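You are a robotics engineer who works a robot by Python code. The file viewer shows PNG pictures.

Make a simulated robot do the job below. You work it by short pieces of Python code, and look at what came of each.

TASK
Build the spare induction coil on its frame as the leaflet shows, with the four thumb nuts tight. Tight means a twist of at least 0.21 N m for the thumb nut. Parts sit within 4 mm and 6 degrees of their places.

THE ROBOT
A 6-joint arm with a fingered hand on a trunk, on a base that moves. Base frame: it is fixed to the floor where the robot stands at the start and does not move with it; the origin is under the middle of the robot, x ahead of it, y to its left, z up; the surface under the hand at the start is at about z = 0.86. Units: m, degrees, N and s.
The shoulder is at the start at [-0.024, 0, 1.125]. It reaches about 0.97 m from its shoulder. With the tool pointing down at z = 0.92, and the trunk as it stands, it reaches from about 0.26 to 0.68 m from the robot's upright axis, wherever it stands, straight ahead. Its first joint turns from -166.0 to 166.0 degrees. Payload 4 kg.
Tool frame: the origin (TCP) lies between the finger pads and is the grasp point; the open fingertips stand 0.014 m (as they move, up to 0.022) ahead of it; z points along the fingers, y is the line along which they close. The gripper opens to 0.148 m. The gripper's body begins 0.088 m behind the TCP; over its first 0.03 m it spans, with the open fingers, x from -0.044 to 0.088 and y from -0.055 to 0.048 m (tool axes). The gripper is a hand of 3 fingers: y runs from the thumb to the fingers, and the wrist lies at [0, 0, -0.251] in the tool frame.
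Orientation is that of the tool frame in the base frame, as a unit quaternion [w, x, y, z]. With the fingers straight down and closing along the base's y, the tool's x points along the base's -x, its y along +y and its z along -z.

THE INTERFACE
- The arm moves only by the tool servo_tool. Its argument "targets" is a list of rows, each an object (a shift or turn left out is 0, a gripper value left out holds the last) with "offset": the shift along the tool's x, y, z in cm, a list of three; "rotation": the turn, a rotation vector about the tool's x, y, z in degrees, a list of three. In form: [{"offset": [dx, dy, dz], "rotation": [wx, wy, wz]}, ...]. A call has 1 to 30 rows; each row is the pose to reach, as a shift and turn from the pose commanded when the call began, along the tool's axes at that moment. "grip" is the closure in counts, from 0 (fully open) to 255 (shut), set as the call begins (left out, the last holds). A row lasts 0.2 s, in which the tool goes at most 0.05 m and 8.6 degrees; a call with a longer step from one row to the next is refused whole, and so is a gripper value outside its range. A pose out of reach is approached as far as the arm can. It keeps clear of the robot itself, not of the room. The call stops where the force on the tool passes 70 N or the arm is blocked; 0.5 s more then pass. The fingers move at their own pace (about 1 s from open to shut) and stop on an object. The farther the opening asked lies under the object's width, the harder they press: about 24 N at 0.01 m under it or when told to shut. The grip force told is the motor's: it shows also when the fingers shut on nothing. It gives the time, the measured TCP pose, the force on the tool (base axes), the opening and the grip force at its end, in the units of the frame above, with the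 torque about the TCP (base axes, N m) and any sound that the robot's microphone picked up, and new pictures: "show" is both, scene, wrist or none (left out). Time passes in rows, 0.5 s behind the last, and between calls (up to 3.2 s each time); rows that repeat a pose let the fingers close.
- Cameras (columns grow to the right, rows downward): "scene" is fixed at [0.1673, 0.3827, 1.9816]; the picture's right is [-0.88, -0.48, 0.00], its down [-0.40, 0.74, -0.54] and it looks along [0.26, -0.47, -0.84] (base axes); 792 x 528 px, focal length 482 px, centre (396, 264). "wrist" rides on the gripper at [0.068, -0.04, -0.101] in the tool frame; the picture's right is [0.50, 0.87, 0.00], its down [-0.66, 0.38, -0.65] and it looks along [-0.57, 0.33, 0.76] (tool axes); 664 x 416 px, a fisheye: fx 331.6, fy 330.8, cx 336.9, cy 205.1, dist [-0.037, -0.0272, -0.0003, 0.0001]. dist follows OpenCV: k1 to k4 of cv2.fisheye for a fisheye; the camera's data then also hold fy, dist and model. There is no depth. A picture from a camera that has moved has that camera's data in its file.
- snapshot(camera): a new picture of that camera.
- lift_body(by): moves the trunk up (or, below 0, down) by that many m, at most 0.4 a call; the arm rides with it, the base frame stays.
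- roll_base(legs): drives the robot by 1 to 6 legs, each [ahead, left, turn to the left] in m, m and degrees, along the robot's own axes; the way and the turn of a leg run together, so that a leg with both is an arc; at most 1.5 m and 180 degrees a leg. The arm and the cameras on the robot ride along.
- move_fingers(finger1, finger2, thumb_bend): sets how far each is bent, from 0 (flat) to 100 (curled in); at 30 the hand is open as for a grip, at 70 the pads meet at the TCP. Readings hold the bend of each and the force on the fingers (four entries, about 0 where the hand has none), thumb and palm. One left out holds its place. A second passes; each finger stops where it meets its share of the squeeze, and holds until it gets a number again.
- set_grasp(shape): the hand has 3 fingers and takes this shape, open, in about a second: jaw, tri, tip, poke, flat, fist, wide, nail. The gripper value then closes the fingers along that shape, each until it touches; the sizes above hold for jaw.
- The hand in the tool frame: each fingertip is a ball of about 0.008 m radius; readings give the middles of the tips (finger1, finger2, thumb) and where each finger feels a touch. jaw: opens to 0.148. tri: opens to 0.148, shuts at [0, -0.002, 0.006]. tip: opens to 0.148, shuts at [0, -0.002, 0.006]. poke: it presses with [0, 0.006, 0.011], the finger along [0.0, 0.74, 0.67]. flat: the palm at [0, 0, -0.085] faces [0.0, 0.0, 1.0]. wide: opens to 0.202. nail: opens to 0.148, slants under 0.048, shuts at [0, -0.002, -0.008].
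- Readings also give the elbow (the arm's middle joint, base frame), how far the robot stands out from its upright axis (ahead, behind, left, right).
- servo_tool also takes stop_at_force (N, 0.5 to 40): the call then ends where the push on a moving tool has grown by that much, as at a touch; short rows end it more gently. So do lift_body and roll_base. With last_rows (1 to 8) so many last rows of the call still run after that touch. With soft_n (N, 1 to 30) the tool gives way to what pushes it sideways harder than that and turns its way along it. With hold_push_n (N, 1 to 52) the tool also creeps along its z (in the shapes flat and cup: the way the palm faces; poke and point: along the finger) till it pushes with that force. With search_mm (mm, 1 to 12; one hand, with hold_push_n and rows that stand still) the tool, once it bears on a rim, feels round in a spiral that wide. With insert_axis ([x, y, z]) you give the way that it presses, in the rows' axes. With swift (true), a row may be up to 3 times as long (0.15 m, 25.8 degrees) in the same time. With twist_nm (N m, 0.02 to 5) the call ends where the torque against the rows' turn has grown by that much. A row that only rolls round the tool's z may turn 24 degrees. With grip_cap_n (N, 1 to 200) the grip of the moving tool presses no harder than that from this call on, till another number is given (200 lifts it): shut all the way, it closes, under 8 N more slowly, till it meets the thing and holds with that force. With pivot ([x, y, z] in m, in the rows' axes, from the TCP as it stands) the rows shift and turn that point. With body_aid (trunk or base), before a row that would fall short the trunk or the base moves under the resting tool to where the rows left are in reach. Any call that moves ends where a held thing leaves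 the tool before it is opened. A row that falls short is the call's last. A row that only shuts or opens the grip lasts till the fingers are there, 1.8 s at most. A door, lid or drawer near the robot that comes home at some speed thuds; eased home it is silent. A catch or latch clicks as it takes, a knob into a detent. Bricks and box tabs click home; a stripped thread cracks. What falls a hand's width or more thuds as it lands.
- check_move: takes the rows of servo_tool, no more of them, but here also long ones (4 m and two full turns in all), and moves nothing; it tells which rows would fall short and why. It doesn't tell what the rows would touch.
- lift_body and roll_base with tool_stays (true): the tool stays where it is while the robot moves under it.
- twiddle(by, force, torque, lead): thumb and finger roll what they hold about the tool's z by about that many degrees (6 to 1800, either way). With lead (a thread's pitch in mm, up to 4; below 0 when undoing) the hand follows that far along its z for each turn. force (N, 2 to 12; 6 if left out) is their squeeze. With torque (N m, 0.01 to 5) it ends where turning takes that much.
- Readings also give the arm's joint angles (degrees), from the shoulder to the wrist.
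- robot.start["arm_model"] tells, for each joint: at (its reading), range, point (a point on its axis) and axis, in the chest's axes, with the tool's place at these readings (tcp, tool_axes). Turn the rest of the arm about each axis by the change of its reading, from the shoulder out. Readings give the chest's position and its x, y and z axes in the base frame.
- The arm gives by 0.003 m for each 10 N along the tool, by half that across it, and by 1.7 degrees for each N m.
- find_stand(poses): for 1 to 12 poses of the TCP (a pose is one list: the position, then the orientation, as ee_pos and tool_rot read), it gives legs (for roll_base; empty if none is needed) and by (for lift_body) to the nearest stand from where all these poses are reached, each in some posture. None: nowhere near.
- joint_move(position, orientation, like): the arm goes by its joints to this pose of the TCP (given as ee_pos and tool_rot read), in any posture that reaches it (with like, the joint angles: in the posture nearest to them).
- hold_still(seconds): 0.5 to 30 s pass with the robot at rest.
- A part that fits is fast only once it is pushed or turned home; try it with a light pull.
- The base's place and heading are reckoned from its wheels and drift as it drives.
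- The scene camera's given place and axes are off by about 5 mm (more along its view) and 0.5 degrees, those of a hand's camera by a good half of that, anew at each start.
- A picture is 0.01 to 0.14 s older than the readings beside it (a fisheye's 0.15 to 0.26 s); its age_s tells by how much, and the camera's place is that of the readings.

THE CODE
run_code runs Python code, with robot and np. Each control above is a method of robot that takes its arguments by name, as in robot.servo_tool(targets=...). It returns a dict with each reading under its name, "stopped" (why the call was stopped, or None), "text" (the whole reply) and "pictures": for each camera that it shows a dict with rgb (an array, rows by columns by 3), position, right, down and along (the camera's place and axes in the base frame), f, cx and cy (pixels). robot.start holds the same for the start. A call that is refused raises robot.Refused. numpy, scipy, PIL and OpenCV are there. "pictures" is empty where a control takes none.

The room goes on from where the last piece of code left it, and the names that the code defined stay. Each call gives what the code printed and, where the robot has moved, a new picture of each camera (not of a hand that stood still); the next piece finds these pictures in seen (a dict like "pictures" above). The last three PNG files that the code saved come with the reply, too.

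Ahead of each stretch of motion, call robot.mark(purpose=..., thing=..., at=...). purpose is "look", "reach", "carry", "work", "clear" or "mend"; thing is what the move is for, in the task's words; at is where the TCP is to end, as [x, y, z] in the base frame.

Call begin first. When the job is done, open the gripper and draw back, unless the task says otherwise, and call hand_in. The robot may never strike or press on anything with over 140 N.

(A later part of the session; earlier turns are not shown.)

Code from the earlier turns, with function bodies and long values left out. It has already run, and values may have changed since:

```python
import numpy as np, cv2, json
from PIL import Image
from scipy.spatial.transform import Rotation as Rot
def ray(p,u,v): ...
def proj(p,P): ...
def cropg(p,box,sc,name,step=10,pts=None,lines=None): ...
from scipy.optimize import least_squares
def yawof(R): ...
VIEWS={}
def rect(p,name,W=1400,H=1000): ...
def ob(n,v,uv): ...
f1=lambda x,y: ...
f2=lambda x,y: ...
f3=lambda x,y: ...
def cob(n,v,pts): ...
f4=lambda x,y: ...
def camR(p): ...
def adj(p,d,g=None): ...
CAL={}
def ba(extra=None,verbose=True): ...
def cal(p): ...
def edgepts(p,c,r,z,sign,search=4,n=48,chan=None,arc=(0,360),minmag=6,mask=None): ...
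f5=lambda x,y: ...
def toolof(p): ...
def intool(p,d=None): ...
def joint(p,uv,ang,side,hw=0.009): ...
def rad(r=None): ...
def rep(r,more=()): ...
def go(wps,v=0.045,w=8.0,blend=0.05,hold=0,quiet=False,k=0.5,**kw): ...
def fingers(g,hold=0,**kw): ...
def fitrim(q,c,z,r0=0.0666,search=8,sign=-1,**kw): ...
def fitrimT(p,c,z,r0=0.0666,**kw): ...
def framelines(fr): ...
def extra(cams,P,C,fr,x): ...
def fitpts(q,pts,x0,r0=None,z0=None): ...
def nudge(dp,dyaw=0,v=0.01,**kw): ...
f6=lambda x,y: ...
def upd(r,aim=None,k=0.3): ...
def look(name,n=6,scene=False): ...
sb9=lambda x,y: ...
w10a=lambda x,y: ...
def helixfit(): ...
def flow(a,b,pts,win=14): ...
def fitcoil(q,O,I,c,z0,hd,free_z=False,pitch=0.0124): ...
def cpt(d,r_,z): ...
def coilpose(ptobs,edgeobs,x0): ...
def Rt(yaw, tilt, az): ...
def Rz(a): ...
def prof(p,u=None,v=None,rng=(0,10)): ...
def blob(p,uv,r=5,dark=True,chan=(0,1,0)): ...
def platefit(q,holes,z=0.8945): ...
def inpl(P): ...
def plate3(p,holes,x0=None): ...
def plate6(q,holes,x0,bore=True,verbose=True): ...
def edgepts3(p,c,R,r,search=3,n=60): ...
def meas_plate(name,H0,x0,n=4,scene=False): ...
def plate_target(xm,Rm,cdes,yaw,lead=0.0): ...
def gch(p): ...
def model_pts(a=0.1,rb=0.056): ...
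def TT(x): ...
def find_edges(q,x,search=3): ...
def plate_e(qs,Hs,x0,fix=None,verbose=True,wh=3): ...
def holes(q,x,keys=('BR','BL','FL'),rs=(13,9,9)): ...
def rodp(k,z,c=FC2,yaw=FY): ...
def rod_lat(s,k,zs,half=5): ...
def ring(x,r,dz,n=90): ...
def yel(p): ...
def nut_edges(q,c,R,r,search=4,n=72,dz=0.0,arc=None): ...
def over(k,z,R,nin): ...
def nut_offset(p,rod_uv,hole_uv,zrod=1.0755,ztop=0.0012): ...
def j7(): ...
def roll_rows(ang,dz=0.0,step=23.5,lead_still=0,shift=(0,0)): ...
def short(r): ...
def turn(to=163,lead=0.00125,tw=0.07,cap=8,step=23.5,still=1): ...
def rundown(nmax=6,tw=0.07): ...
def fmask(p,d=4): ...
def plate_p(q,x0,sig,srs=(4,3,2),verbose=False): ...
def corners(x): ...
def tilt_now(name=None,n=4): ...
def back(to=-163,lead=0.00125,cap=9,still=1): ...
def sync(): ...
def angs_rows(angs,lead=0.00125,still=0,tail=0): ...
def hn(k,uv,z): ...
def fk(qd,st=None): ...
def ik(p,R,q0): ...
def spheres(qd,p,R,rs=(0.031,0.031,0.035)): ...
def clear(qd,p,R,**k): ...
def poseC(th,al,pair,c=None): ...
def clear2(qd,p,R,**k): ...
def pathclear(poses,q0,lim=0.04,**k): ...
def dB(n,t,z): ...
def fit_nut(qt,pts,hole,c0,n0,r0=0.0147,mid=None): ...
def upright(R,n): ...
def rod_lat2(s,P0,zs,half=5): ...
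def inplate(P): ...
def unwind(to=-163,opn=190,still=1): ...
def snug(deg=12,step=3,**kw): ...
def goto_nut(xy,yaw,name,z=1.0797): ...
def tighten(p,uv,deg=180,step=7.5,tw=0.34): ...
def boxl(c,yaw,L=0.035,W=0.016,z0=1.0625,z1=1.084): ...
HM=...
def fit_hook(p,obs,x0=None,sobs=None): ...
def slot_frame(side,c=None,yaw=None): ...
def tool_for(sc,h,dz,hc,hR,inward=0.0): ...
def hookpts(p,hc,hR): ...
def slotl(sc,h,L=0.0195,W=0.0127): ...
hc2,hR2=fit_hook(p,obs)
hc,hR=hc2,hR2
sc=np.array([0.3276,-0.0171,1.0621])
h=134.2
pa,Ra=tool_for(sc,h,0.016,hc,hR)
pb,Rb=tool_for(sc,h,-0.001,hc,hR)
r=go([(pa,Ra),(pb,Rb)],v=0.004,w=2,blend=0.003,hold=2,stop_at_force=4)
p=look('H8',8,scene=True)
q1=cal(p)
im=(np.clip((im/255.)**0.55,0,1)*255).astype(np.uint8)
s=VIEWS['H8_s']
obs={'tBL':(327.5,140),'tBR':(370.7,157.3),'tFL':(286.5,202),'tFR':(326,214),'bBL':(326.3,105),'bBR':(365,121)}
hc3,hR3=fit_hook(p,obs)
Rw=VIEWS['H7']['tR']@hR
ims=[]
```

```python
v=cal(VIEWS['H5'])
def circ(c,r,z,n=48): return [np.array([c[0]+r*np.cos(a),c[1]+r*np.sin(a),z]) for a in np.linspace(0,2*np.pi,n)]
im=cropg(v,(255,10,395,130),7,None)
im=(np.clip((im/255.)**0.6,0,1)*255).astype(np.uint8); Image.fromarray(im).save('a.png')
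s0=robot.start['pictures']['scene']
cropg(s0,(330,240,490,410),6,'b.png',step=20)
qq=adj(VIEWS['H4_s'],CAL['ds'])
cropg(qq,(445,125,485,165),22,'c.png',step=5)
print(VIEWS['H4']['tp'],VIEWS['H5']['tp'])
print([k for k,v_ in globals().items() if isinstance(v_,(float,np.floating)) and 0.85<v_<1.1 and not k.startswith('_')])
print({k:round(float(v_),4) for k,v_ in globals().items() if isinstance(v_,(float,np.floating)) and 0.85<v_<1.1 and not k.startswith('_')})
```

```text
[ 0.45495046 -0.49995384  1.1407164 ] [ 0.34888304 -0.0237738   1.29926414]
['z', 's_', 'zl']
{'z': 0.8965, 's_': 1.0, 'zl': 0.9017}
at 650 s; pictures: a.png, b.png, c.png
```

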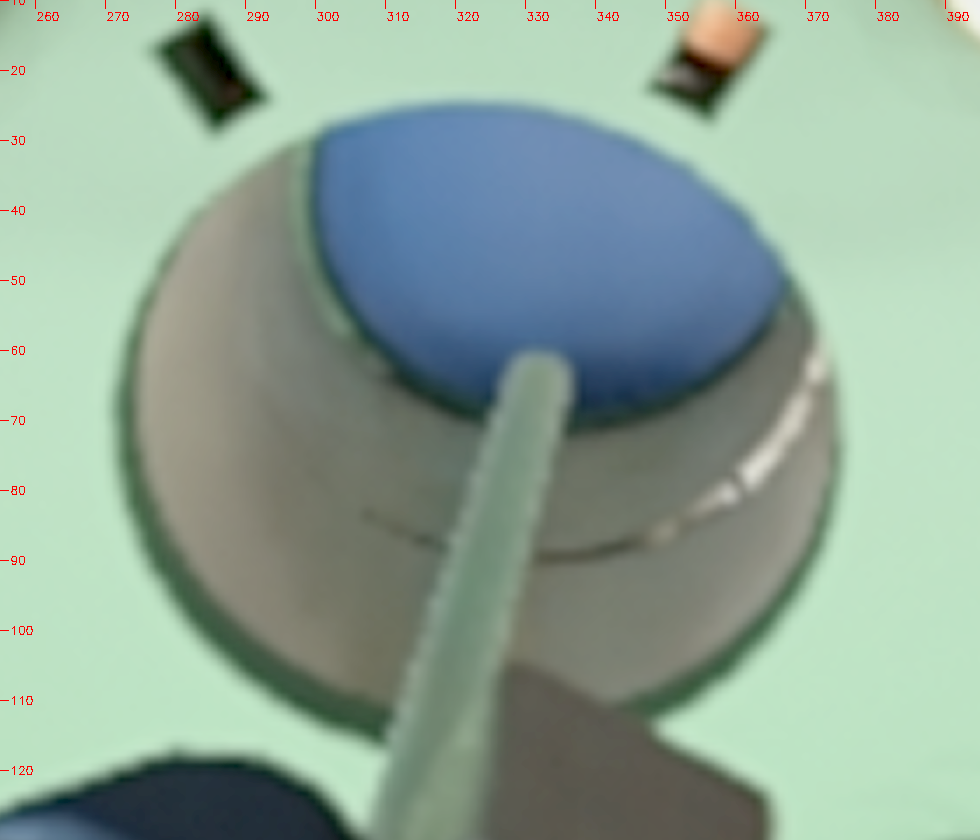

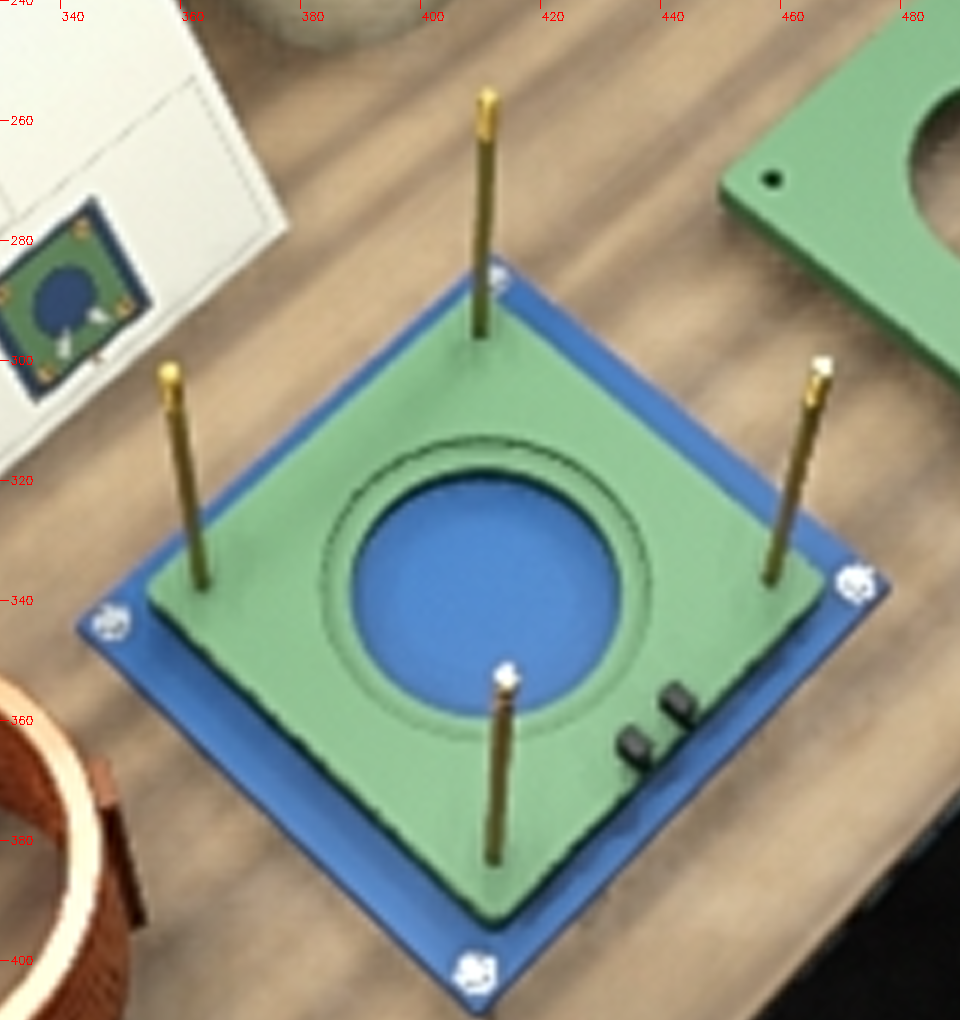

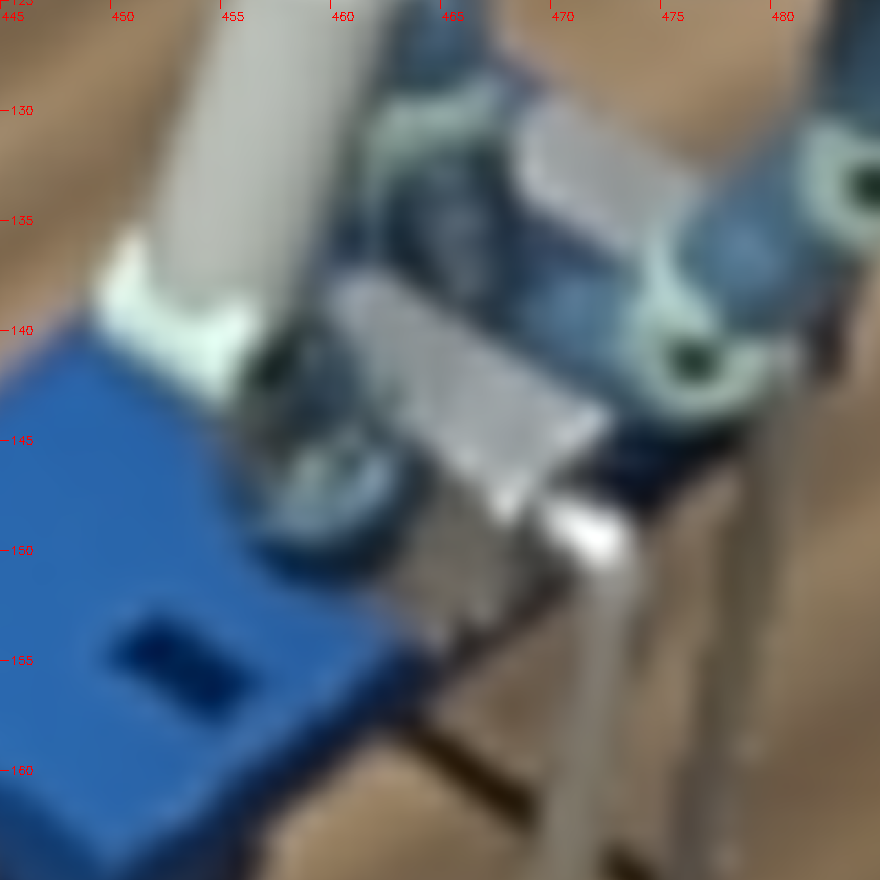

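```python
def hookl(p,hc,hR,tl=0.014):
    W=lambda v: p['tp']+p['tR']@(hc+hR@np.array(v))
    sq=[(1,1),(1,-1),(-1,-1),(-1,1),(1,1)]
    L=[[W((a*0.01725,b*0.008,z)) for a,b in sq] for z in (0,0.0215)]
    L+=[[W((a*0.01725,b*0.008,z)) for z in (0,0.0215)] for a,b in sq[:4]]
    if tl: L+=[[W((-0.0014+a*0.008,b*0.0045,-tl)) for a,b in sq]]
    return L
def gam(im,g=0.55): return (np.clip((im/255.)**g,0,1)*255).astype(np.uint8)
a=gam(cropg(q1,(270,90,390,225),7,None,lines=hookl(p,hc3,hR3)))
p7=VIEWS['H7']; b=gam(cropg(cal(p7),(270,90,390,225),7,None,lines=hookl(p7,hc,hR)))
Image.fromarray(np.hstack([b,a])).save('a.png')
# best leaflet views of the step-7 icon
print([ (k,np.round(v['position'],2)) for k,v in VIEWS.items() if not k.endswith('_s') and k[0] in 'wW' and v['along'][0]>0.25][:40])
cropg(adj(VIEWS['H8_s'],CAL['ds']),(380,270,480,380),9,'b.png')
```

```text
[('w0', array([ 0.08, -0.35,  1.4 ])), ('w1', array([ 0.09, -0.57,  1.4 ])), ('w2', array([ 0.4 , -0.34,  1.25])), ('w3', array([ 0.53, -0.32,  1.1 ])), ('w4', array([ 0.53, -0.32,  1.1 ])), ('w5', array([ 0.53, -0.32,  1.02])), ('w6', array([ 0.52, -0.39,  1.07])), ('w7', array([ 0.52, -0.38,  1.04])), ('w8', array([ 0.53, -0.38,  1.06])), ('w9', array([ 0.52, -0.38,  1.03])), ('w10', array([ 0.3 , -0.04,  1.23])), ('w11', array([ 0.3 , -0.04,  1.07])), ('w12', array([ 0.3 , -0.04,  1.05])), ('w13', array([ 0.3 , -0.04,  1.05])), ('w14', array([ 0.3 , -0.04,  1.05])), ('w15', array([0.44, 0.12, 1.17])), ('w16', array([0.44, 0.12, 1.06])), ('w17', array([0.44, 0.12, 1.07])), ('w18', array([0.43, 0.13, 1.13])), ('w19', array([0.43, 0.13, 1.09])), ('w20', array([0.43, 0.13, 1.09])), ('w21', array([0.44, 0.14, 1.11])), ('w22', array([0.4 , 0.13, 1.08])), ('w23', array([0.4 , 0.13, 1.1 ])), ('w24', array([0.4 , 0.13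, 1.1 ])), ('w25', array([0.4 , 0.13, 1.08])), ('w26', array([0.4 , 0.13, 1.03])), ('w27', array([0.41, 0.13, 1.04])), ('w37', array([ 0.32, -0.01,  1.22])), ('w38', array([ 0.32, -0.01,  1.14])), ('w39', array([ 0.32, -0.01,  1.14])), ('w40', array([ 0.29, -0.05,  1.24])), ('w41', array([ 0.18, -0.33,  1.06])), ('w42', array([ 0.18, -0.33,  1.06])), ('w43', array([ 0.18, -0.33,  1.06])), ('w44', array([ 0.18, -0.33,  1.06])), ('w45', array([ 0.18, -0.33,  0.98])), ('w46', array([ 0.18, -0.33,  0.98])), ('w47', array([ 0.18, -0.33,  0.98])), ('w49', array([ 0.18, -0.34,  0.98]))]
at 650 s; pictures: a.png, b.png
```

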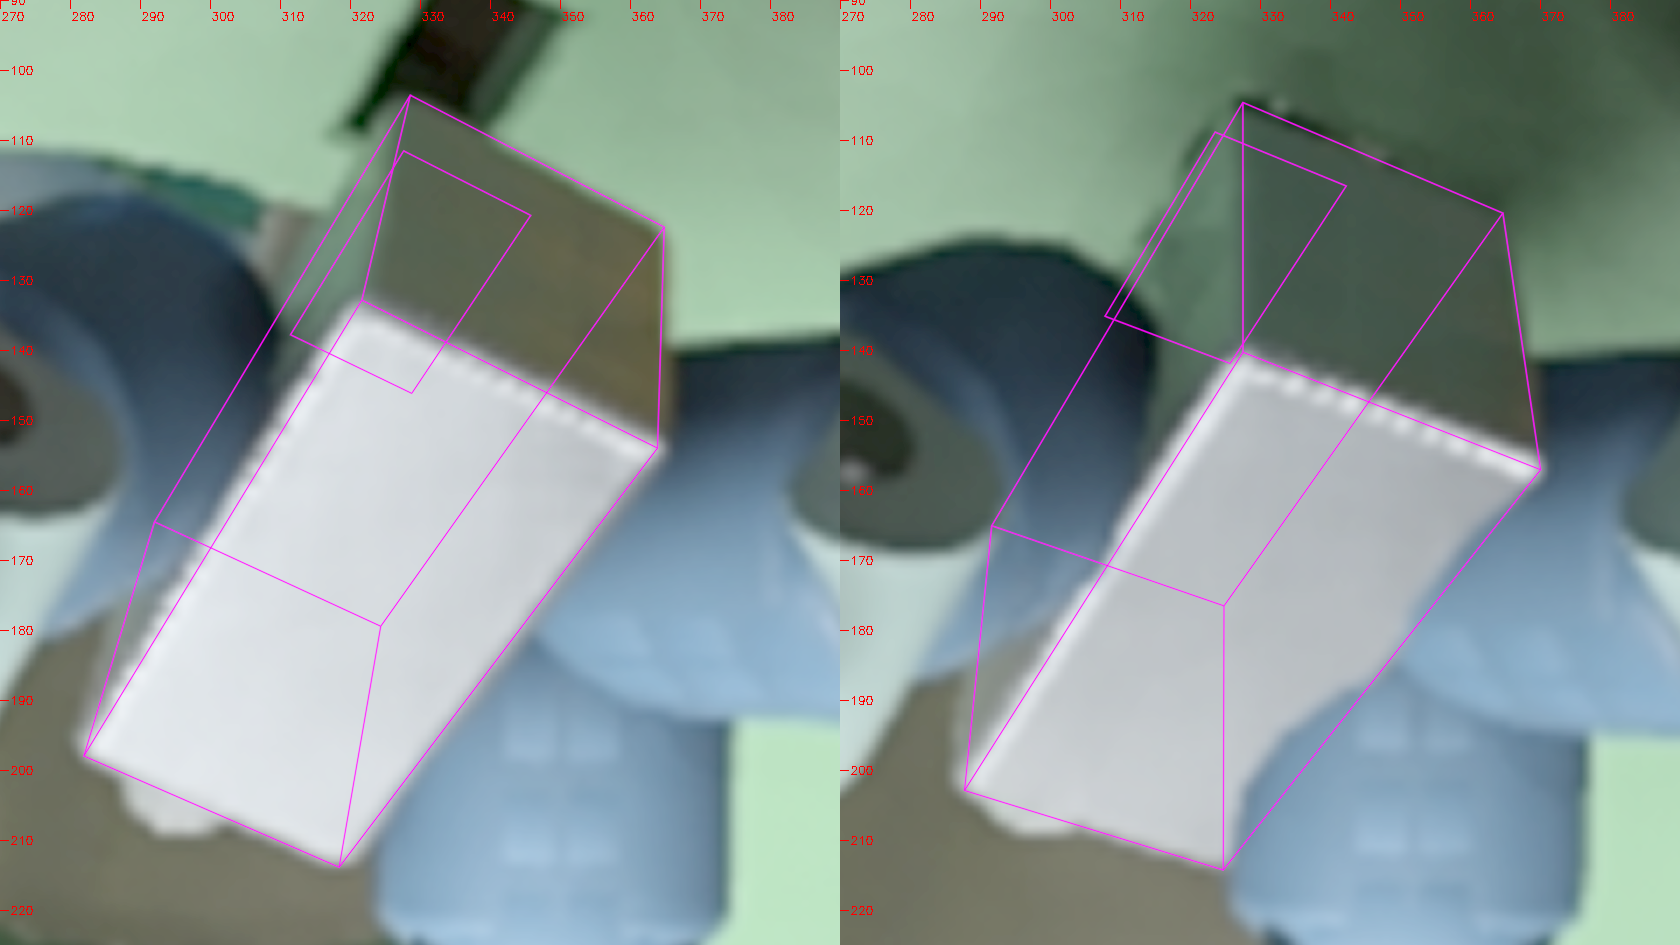

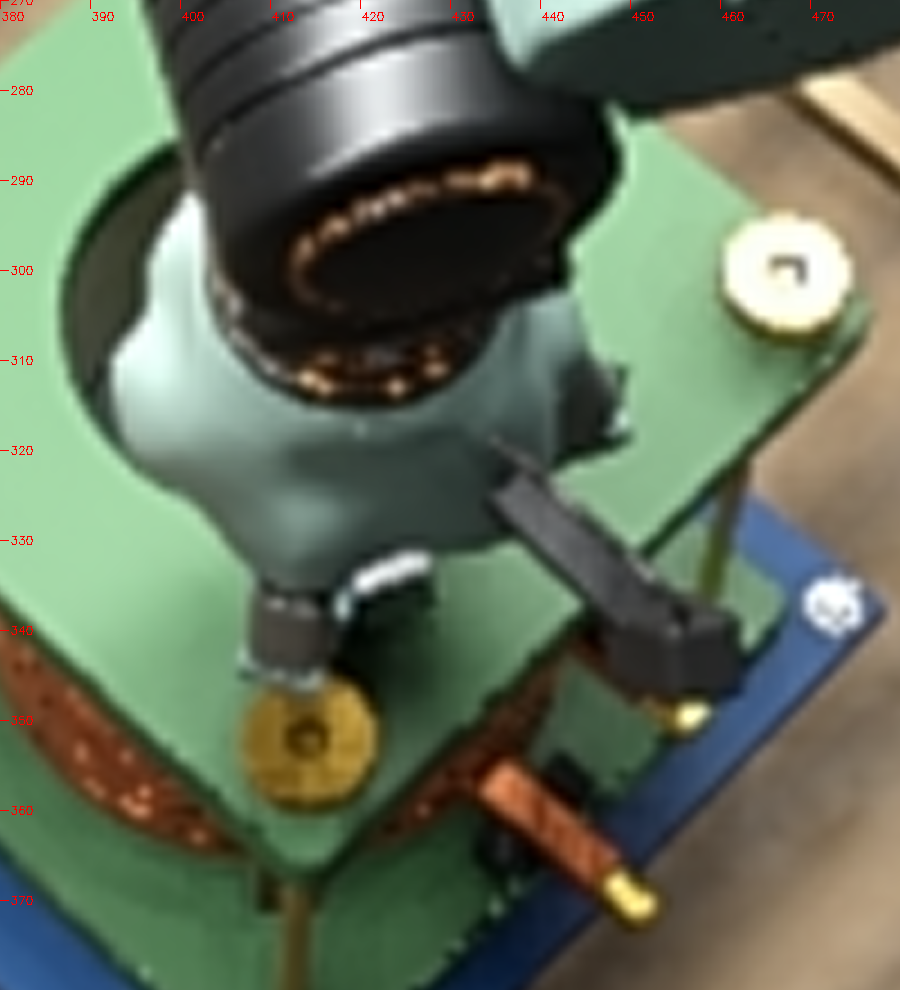

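```python
from scipy.ndimage import map_coordinates, gaussian_filter
def edgepts(p,a,b,t0,t1,n=10,rng=3.5,sign=0,ch=None):
    g=np.sqrt(p['rgb'].astype(float)/255); g=g.mean(2) if ch is None else g[:,:,ch]
    a=np.array(a,float); b=np.array(b,float); d=(b-a)/np.linalg.norm(b-a); nn=np.array([d[1],-d[0]]); out=[]
    s=np.arange(-rng,rng+.01,0.1)
    for t in np.linspace(t0,t1,n):
        c=a+t*(b-a); pr=np.mean([map_coordinates(g,((c+k*d)[None]+s[:,None]*nn).T[::-1],order=3) for k in(-1.5,-.75,0,.75,1.5)],0)
        gr=np.gradient(gaussian_filter(pr,4)); gr=np.abs(gr) if sign==0 else sign*gr
        i=np.argmax(gr[3:-3])+3; out.append(c+s[i]*nn)
    return np.array(out)
p8=VIEWS['H8']
C7={'tBL':(321,132.7),'tBR':(365,154),'tFR':(319,213.5),'tFL':(281.3,197.2),'bBL':(327.5,104),'bBR':(365.3,123),'bFL':(290,163)}
C8={'tBL':(327.5,140),'tBR':(370.7,157.3),'tFL':(286.5,202),'tFR':(326,214),'bBL':(326.3,105),'bBR':(365,121),'bFL':(288,163)}
E7=[('tBL','tBR',.12,.88),('tFL','tBL',.3,.9),('tFR','tFL',.1,.35),('tBR','tFR',.08,.9),('bBR','tBR',.15,.45),('bBL','bBR',.45,.9),('bFL','tFL',.6,.85)]
E8=[('tBL','tBR',.12,.88),('tFL','tBL',.35,.9),('tFR','tFL',.1,.45),('bBR','tBR',.2,.5),('bBL','bBR',.65,.9),('bFL','tFL',.6,.85),('bBL','tBL',.25,.8)]
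def getE(p,C,E): return [(a,b,edgepts(p,C[a],C[b],t0,t1,8,2.5)) for a,b,t0,t1 in E]
G7=getE(p7,C7,E7); G8=getE(p8,C8,E8)
def show(p,G):
    im=gam(cropg(p,(270,90,390,225),7,None))
    for a,b,P in G:
        for u in P: cv2.circle(im,(int(round((u[0]-270)*7)),int(round((u[1]-90)*7))),2,(255,0,255),-1)
    return im
Image.fromarray(np.hstack([show(p7,G7),show(p8,G8)])).save('a.png')
F_=np.diag([1,-1,-1.])
def corner(k,dims):
    L,W,H=dims; return np.array([L/2*(1 if k[1]=='B' else -1),W/2*(1 if k[2]=='L' else -1),H*(k[0]=='t')])
def eres(p,G,x,dims):
    qt=intool(p); R=F_@Rot.from_euler('zyx',x[3:],degrees=True).as_matrix(); res=[]
    for a,b,P in G:
        A=x[:3]+R@corner(a,dims)-qt['position']; Bq=x[:3]+R@corner(b,dims)-qt['position']; nn=np.cross(A,Bq); nn/=np.linalg.norm(nn)
        for u in P:
            d=ray(qt,*u); res.append(331*nn@d/np.linalg.norm(d))
    return np.array(res)
dims=(0.035,0.016,0.0215)
for dims in [(0.035,0.016,0.0215),(0.036,0.016,0.022),(0.034,0.016,0.020),(0.035,0.0165,0.021)]:
  for pp,G,x0 in((p7,G7,[0.0016,-0.009,0.0158,1.4,-5,-2.4]),(p8,G8,[0.0024,-0.0097,0.0148,3,-7,5.7])):
    o=least_squares(lambda x:eres(pp,G,x,dims),x0,x_scale=[.001]*3+[1]*3); print(dims,np.round(o.x,4),np.round(np.sqrt(np.mean(o.fun**2)),2))
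```

```text
(0.035, 0.016, 0.0215) [ 0.0012 -0.0087  0.0163  1.4301 -5.0558 -3.8645] 0.83
(0.035, 0.016, 0.0215) [ 0.0018 -0.0097  0.0155  1.8549 -6.4251  4.8784] 0.7
(0.036, 0.016, 0.022) [-0.0002 -0.0079  0.0189  1.173  -5.3617 -4.2636] 1.04
(0.036, 0.016, 0.022) [ 0.0004 -0.009   0.0181  1.8693 -6.7572  4.377 ] 0.88
(0.034, 0.016, 0.02) [ 0.0033 -0.0101  0.0118  2.1373 -5.4601 -2.5931] 0.62
(0.034, 0.016, 0.02) [ 0.0038 -0.0108  0.0108  2.1863 -6.6713  6.1933] 0.39
(0.035, 0.0165, 0.021) [ 0.0011 -0.0089  0.016   1.9683 -5.155  -2.8955] 0.64
(0.035, 0.0165, 0.021) [ 0.0018 -0.0098  0.0149  2.0353 -6.4171  5.9106] 0.43
at 650 s; pictures: a.png
```

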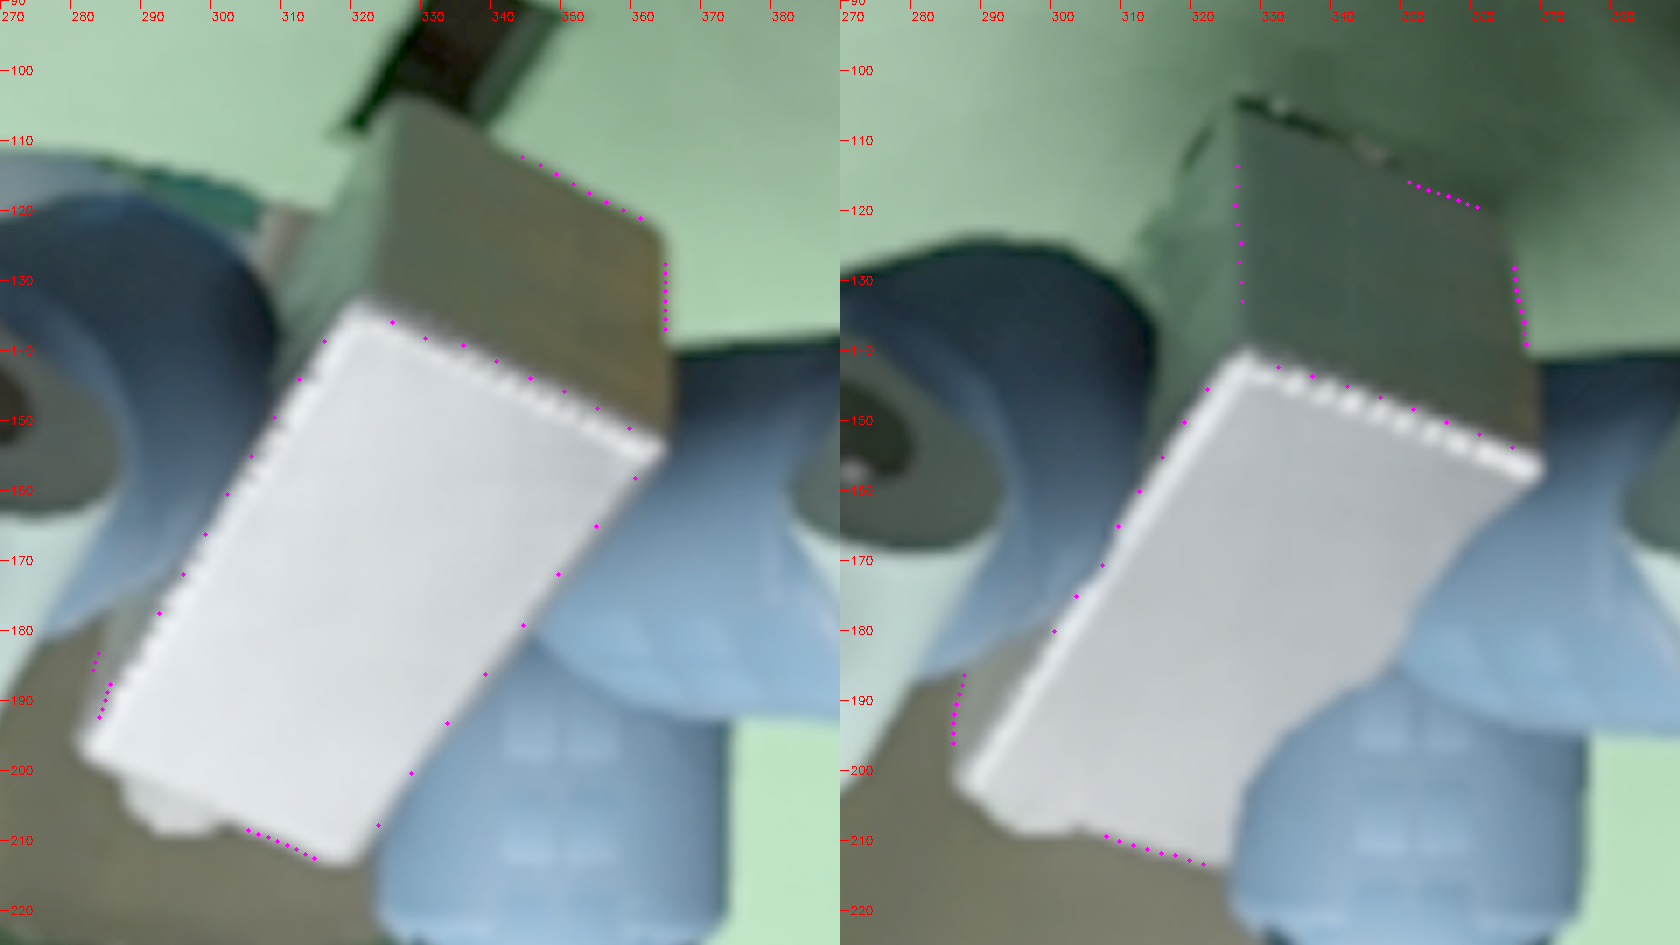

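```python
for n in ['H1','H2','H3','H4']: print(n,np.round(VIEWS[n]['tp'],4),np.round(VIEWS[n]['tips'],4).tolist())
a=gam(cropg(VIEWS['H1'],(260,55,390,175),6.5,None),0.8); b=gam(cropg(VIEWS['H2'],(260,100,390,220),6.5,None),0.8)
Image.fromarray(np.hstack([a,b])).save('a.png')
Image.fromarray(np.vstack([cv2.resize(VIEWS[n]['rgb'][:260,220:600],None,fx=3,fy=3,interpolation=cv2.INTER_CUBIC) for n in ['H1','H2']])).save('b.png')
```

```text
H1 [ 0.4898 -0.5222  1.1214] [[0.0273, 0.0154, 0.0054], [-0.0283, 0.0169, 0.0057], [-0.0009, -0.0317, 0.0055]]
H2 [ 0.492  -0.5262  1.0797] [[0.0114, 0.0071, 0.0064], [-0.0087, 0.0055, 0.008], [-0.0003, -0.0253, 0.0058]]
H3 [ 0.4925 -0.5258  1.0793] [[0.0071, 0.0052, 0.0038], [-0.0039, 0.0056, 0.0057], [0.0002, -0.0228, 0.006]]
H4 [ 0.455  -0.5     1.1407] [[0.0064, 0.0054, 0.0039], [-0.0039, 0.0056, 0.0057], [0.0002, -0.0228, 0.006]]
at 650 s; pictures: a.png, b.png
```

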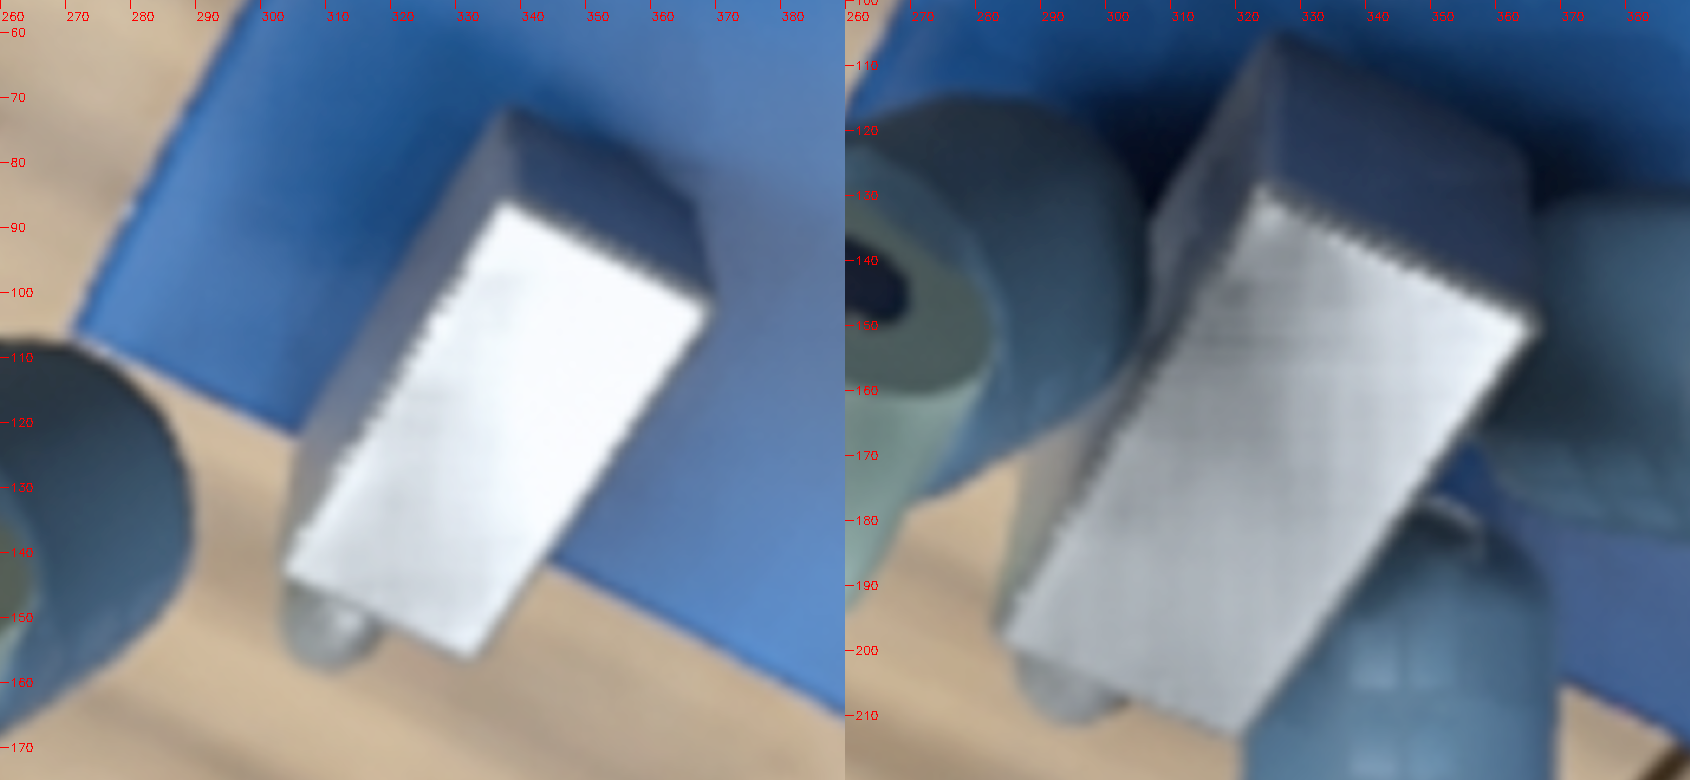

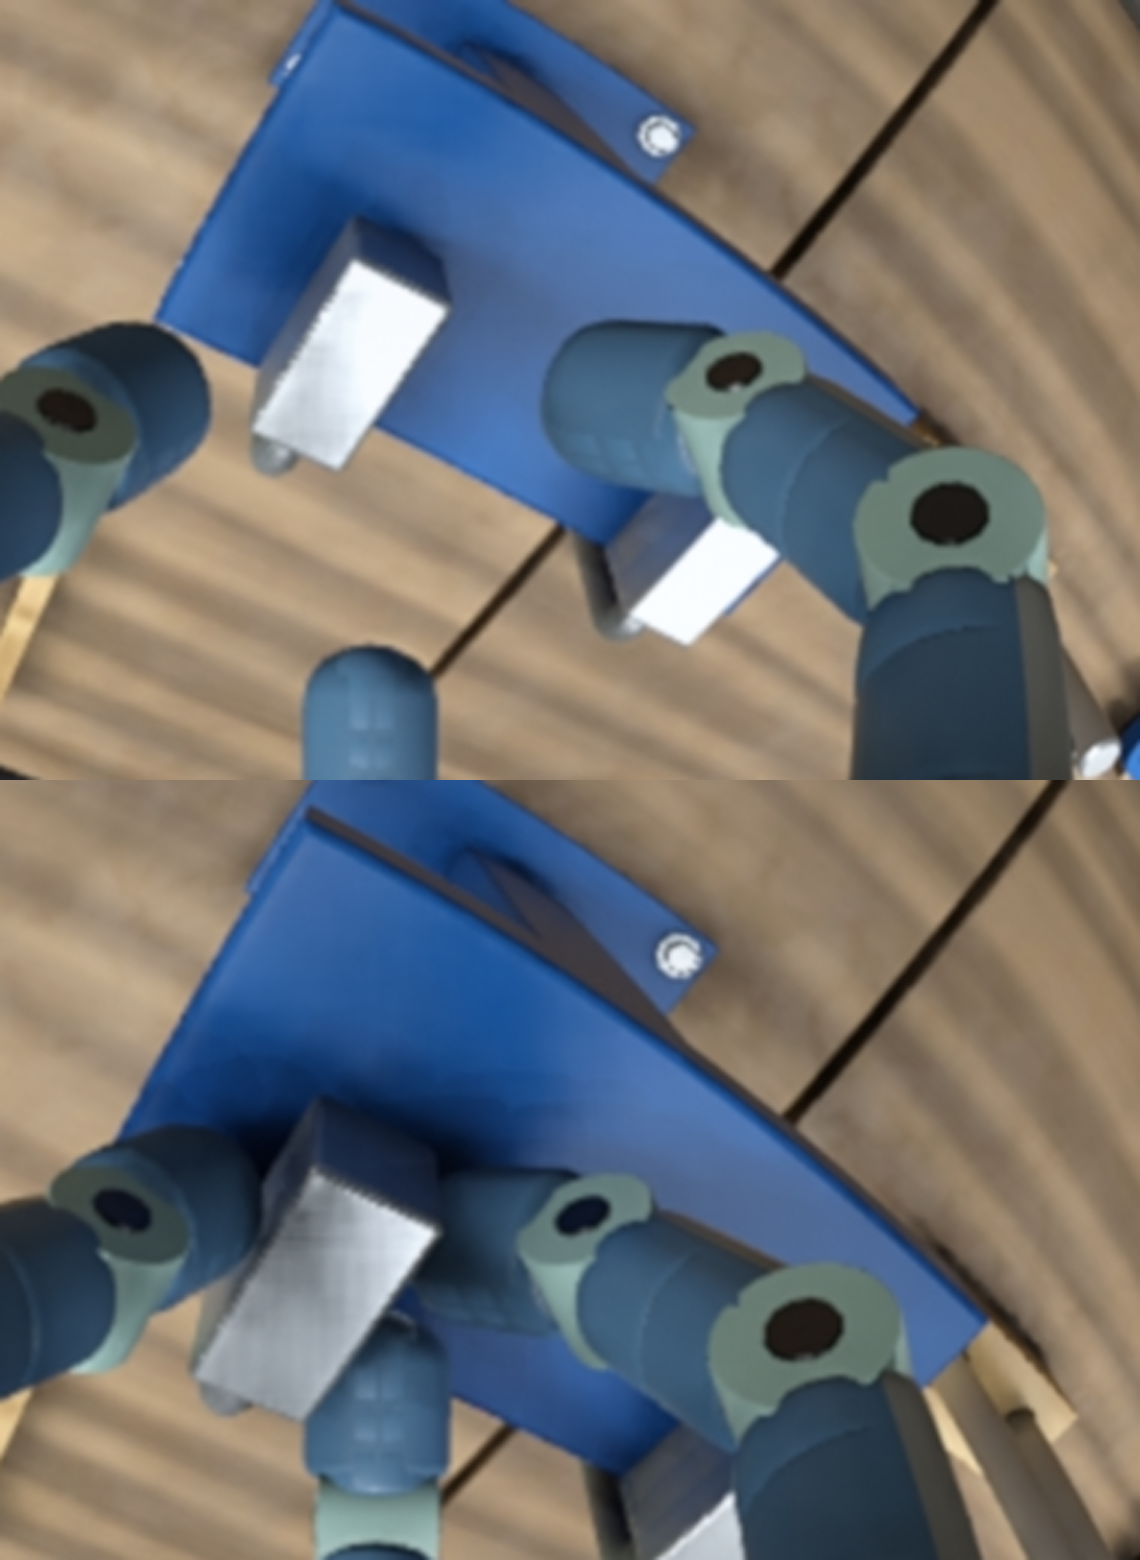

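```python
p1=VIEWS['H1']; p4=VIEWS['H4']
C1={'tBL':(337,86),'tBR':(369.3,102.7),'tFR':(333,156.5),'tFL':(303.3,143.5),'bBL':(338.3,71.5),'bBR':(366.5,85.5),'bFL':(305.5,124)}
E1=[('tBL','tBR',.12,.88),('tFL','tBL',.15,.9),('tFR','tFL',.1,.4),('tBR','tFR',.1,.9),('bBR','tBR',.2,.7),('bBL','bBR',.15,.85),('bFL','tFL',.2,.7),('bFL','bBL',.1,.9)]
G1=getE(p1,C1,E1)
im=gam(cropg(p1,(290,60,380,170),8,None),0.8)
for a,b,P in G1:
    for u in P: cv2.circle(im,(int(round((u[0]-290)*8)),int(round((u[1]-60)*8))),2,(255,0,255),-1)
im2=gam(cropg(p4,(320,0,430,110),8,None),0.8)
Image.fromarray(np.hstack([im,im2])).save('a.png')
def eresW(p,G,c,R,dims):
    q=cal(p); res=[]
    for a,b,P in G:
        A=c+R@corner(a,dims)-q['position']; Bq=c+R@corner(b,dims)-q['position']; nn=np.cross(A,Bq); nn/=np.linalg.norm(nn)
        for u in P:
            d=ray(q,*u); res.append(331*nn@d/np.linalg.norm(d))
    return np.array(res)
for z0 in (1.0605,1.0625,1.0645):
    o=least_squares(lambda x:eresW(p1,G1,np.r_[x[:2],z0],Rz(x[2]),x[3:]),[0.49,-0.535,-15,.035,.016,.0215],x_scale=[.001,.001,1,.001,.001,.001],loss='soft_l1',f_scale=0.4)
    print(z0,np.round(o.x,4),np.round(np.sqrt(np.mean(o.fun**2)),2))
Image.fromarray(np.vstack([cv2.resize(VIEWS[n]['rgb'][:200,220:600],None,fx=3,fy=3,interpolation=cv2.INTER_CUBIC) for n in ['H3','H4']])).save('b.png')
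```

```text
1.0605 [  0.4944  -0.5175 -15.6656   0.0336   0.0164   0.0248] 0.62
1.0625 [  0.4953  -0.5173 -15.6656   0.0332   0.0162   0.0245] 0.62
1.0645 [  0.4961  -0.5171 -15.6655   0.0328   0.016    0.0242] 0.62
at 650 s; pictures: a.png, b.png
```

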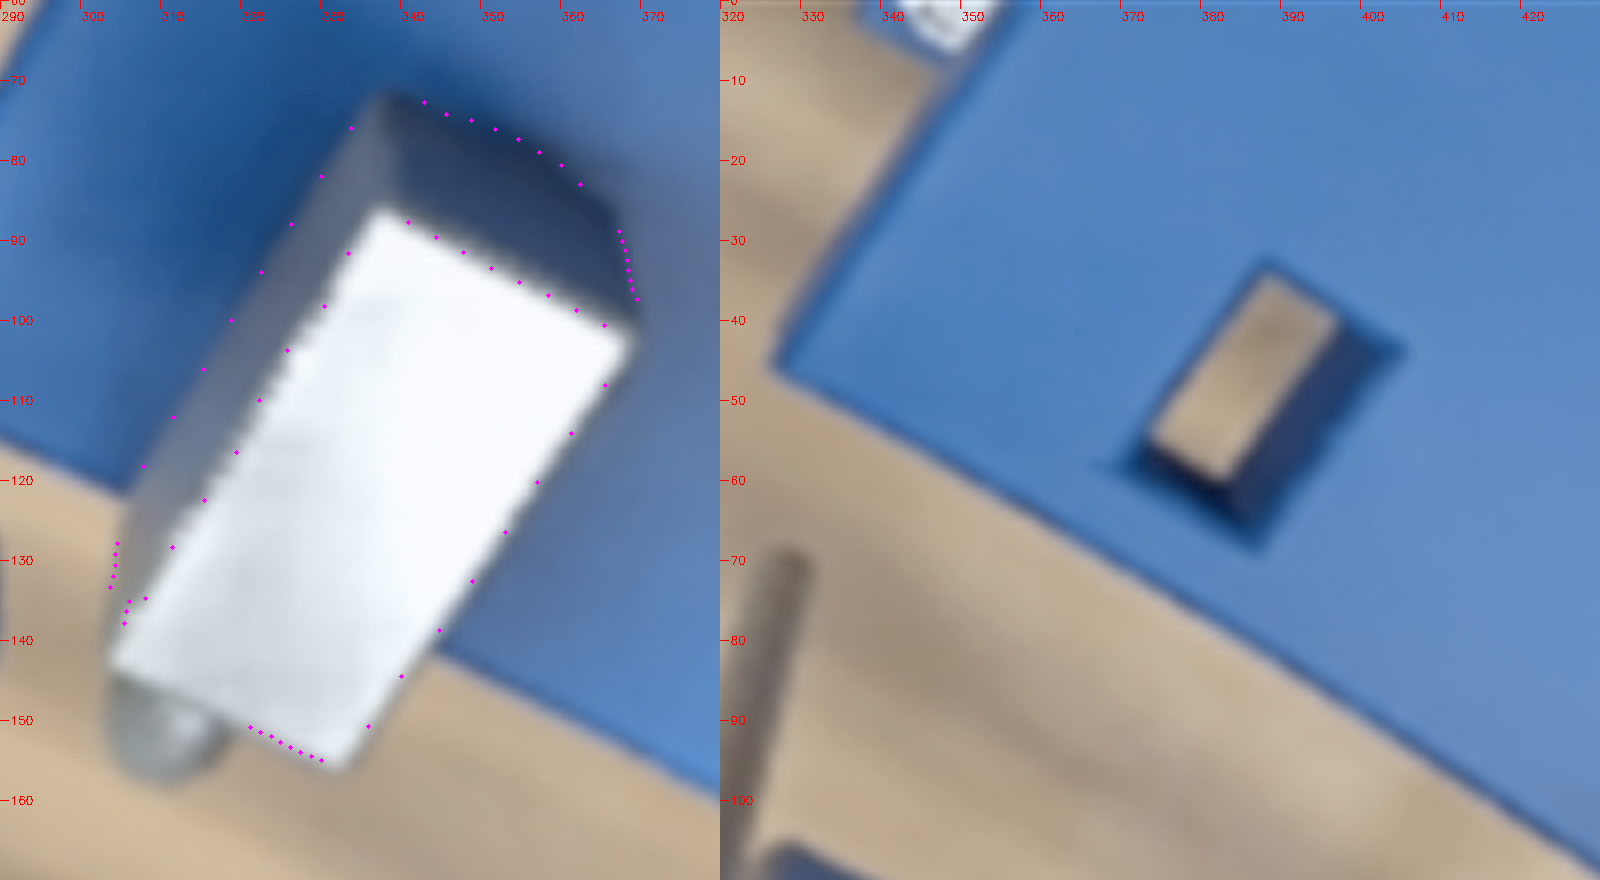

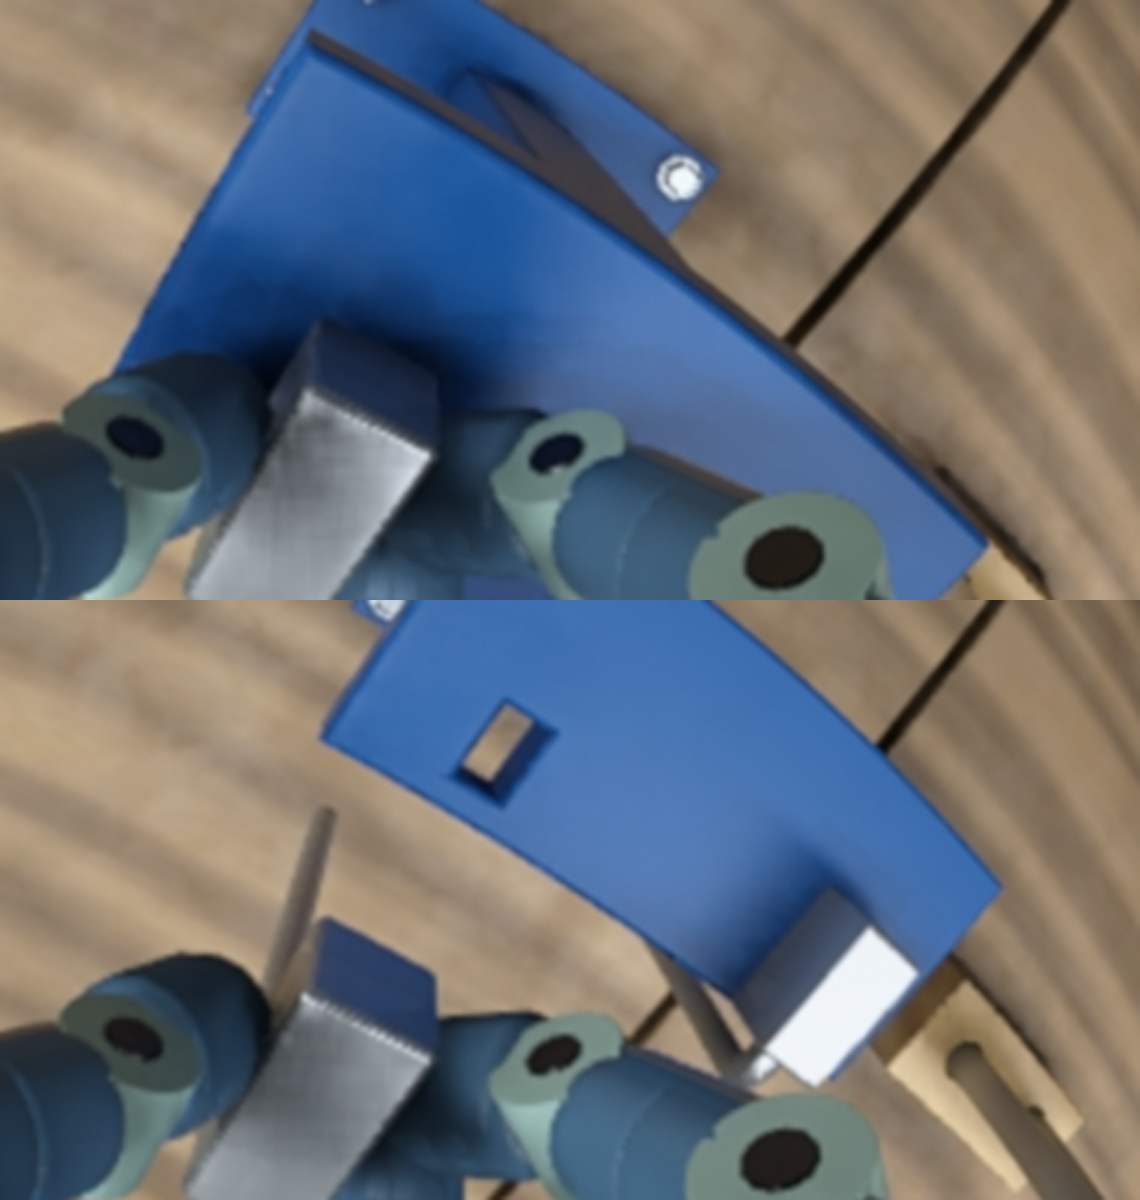

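```python
a=gam(cropg(p4,(430,80,550,180),8,None),0.7); b=gam(cropg(p4,(270,55,390,225),6,None),0.7)
Image.fromarray(a).save('a.png'); Image.fromarray(b).save('b.png')
```

```text
(obs)
at 650 s; pictures: a.png, b.png
```

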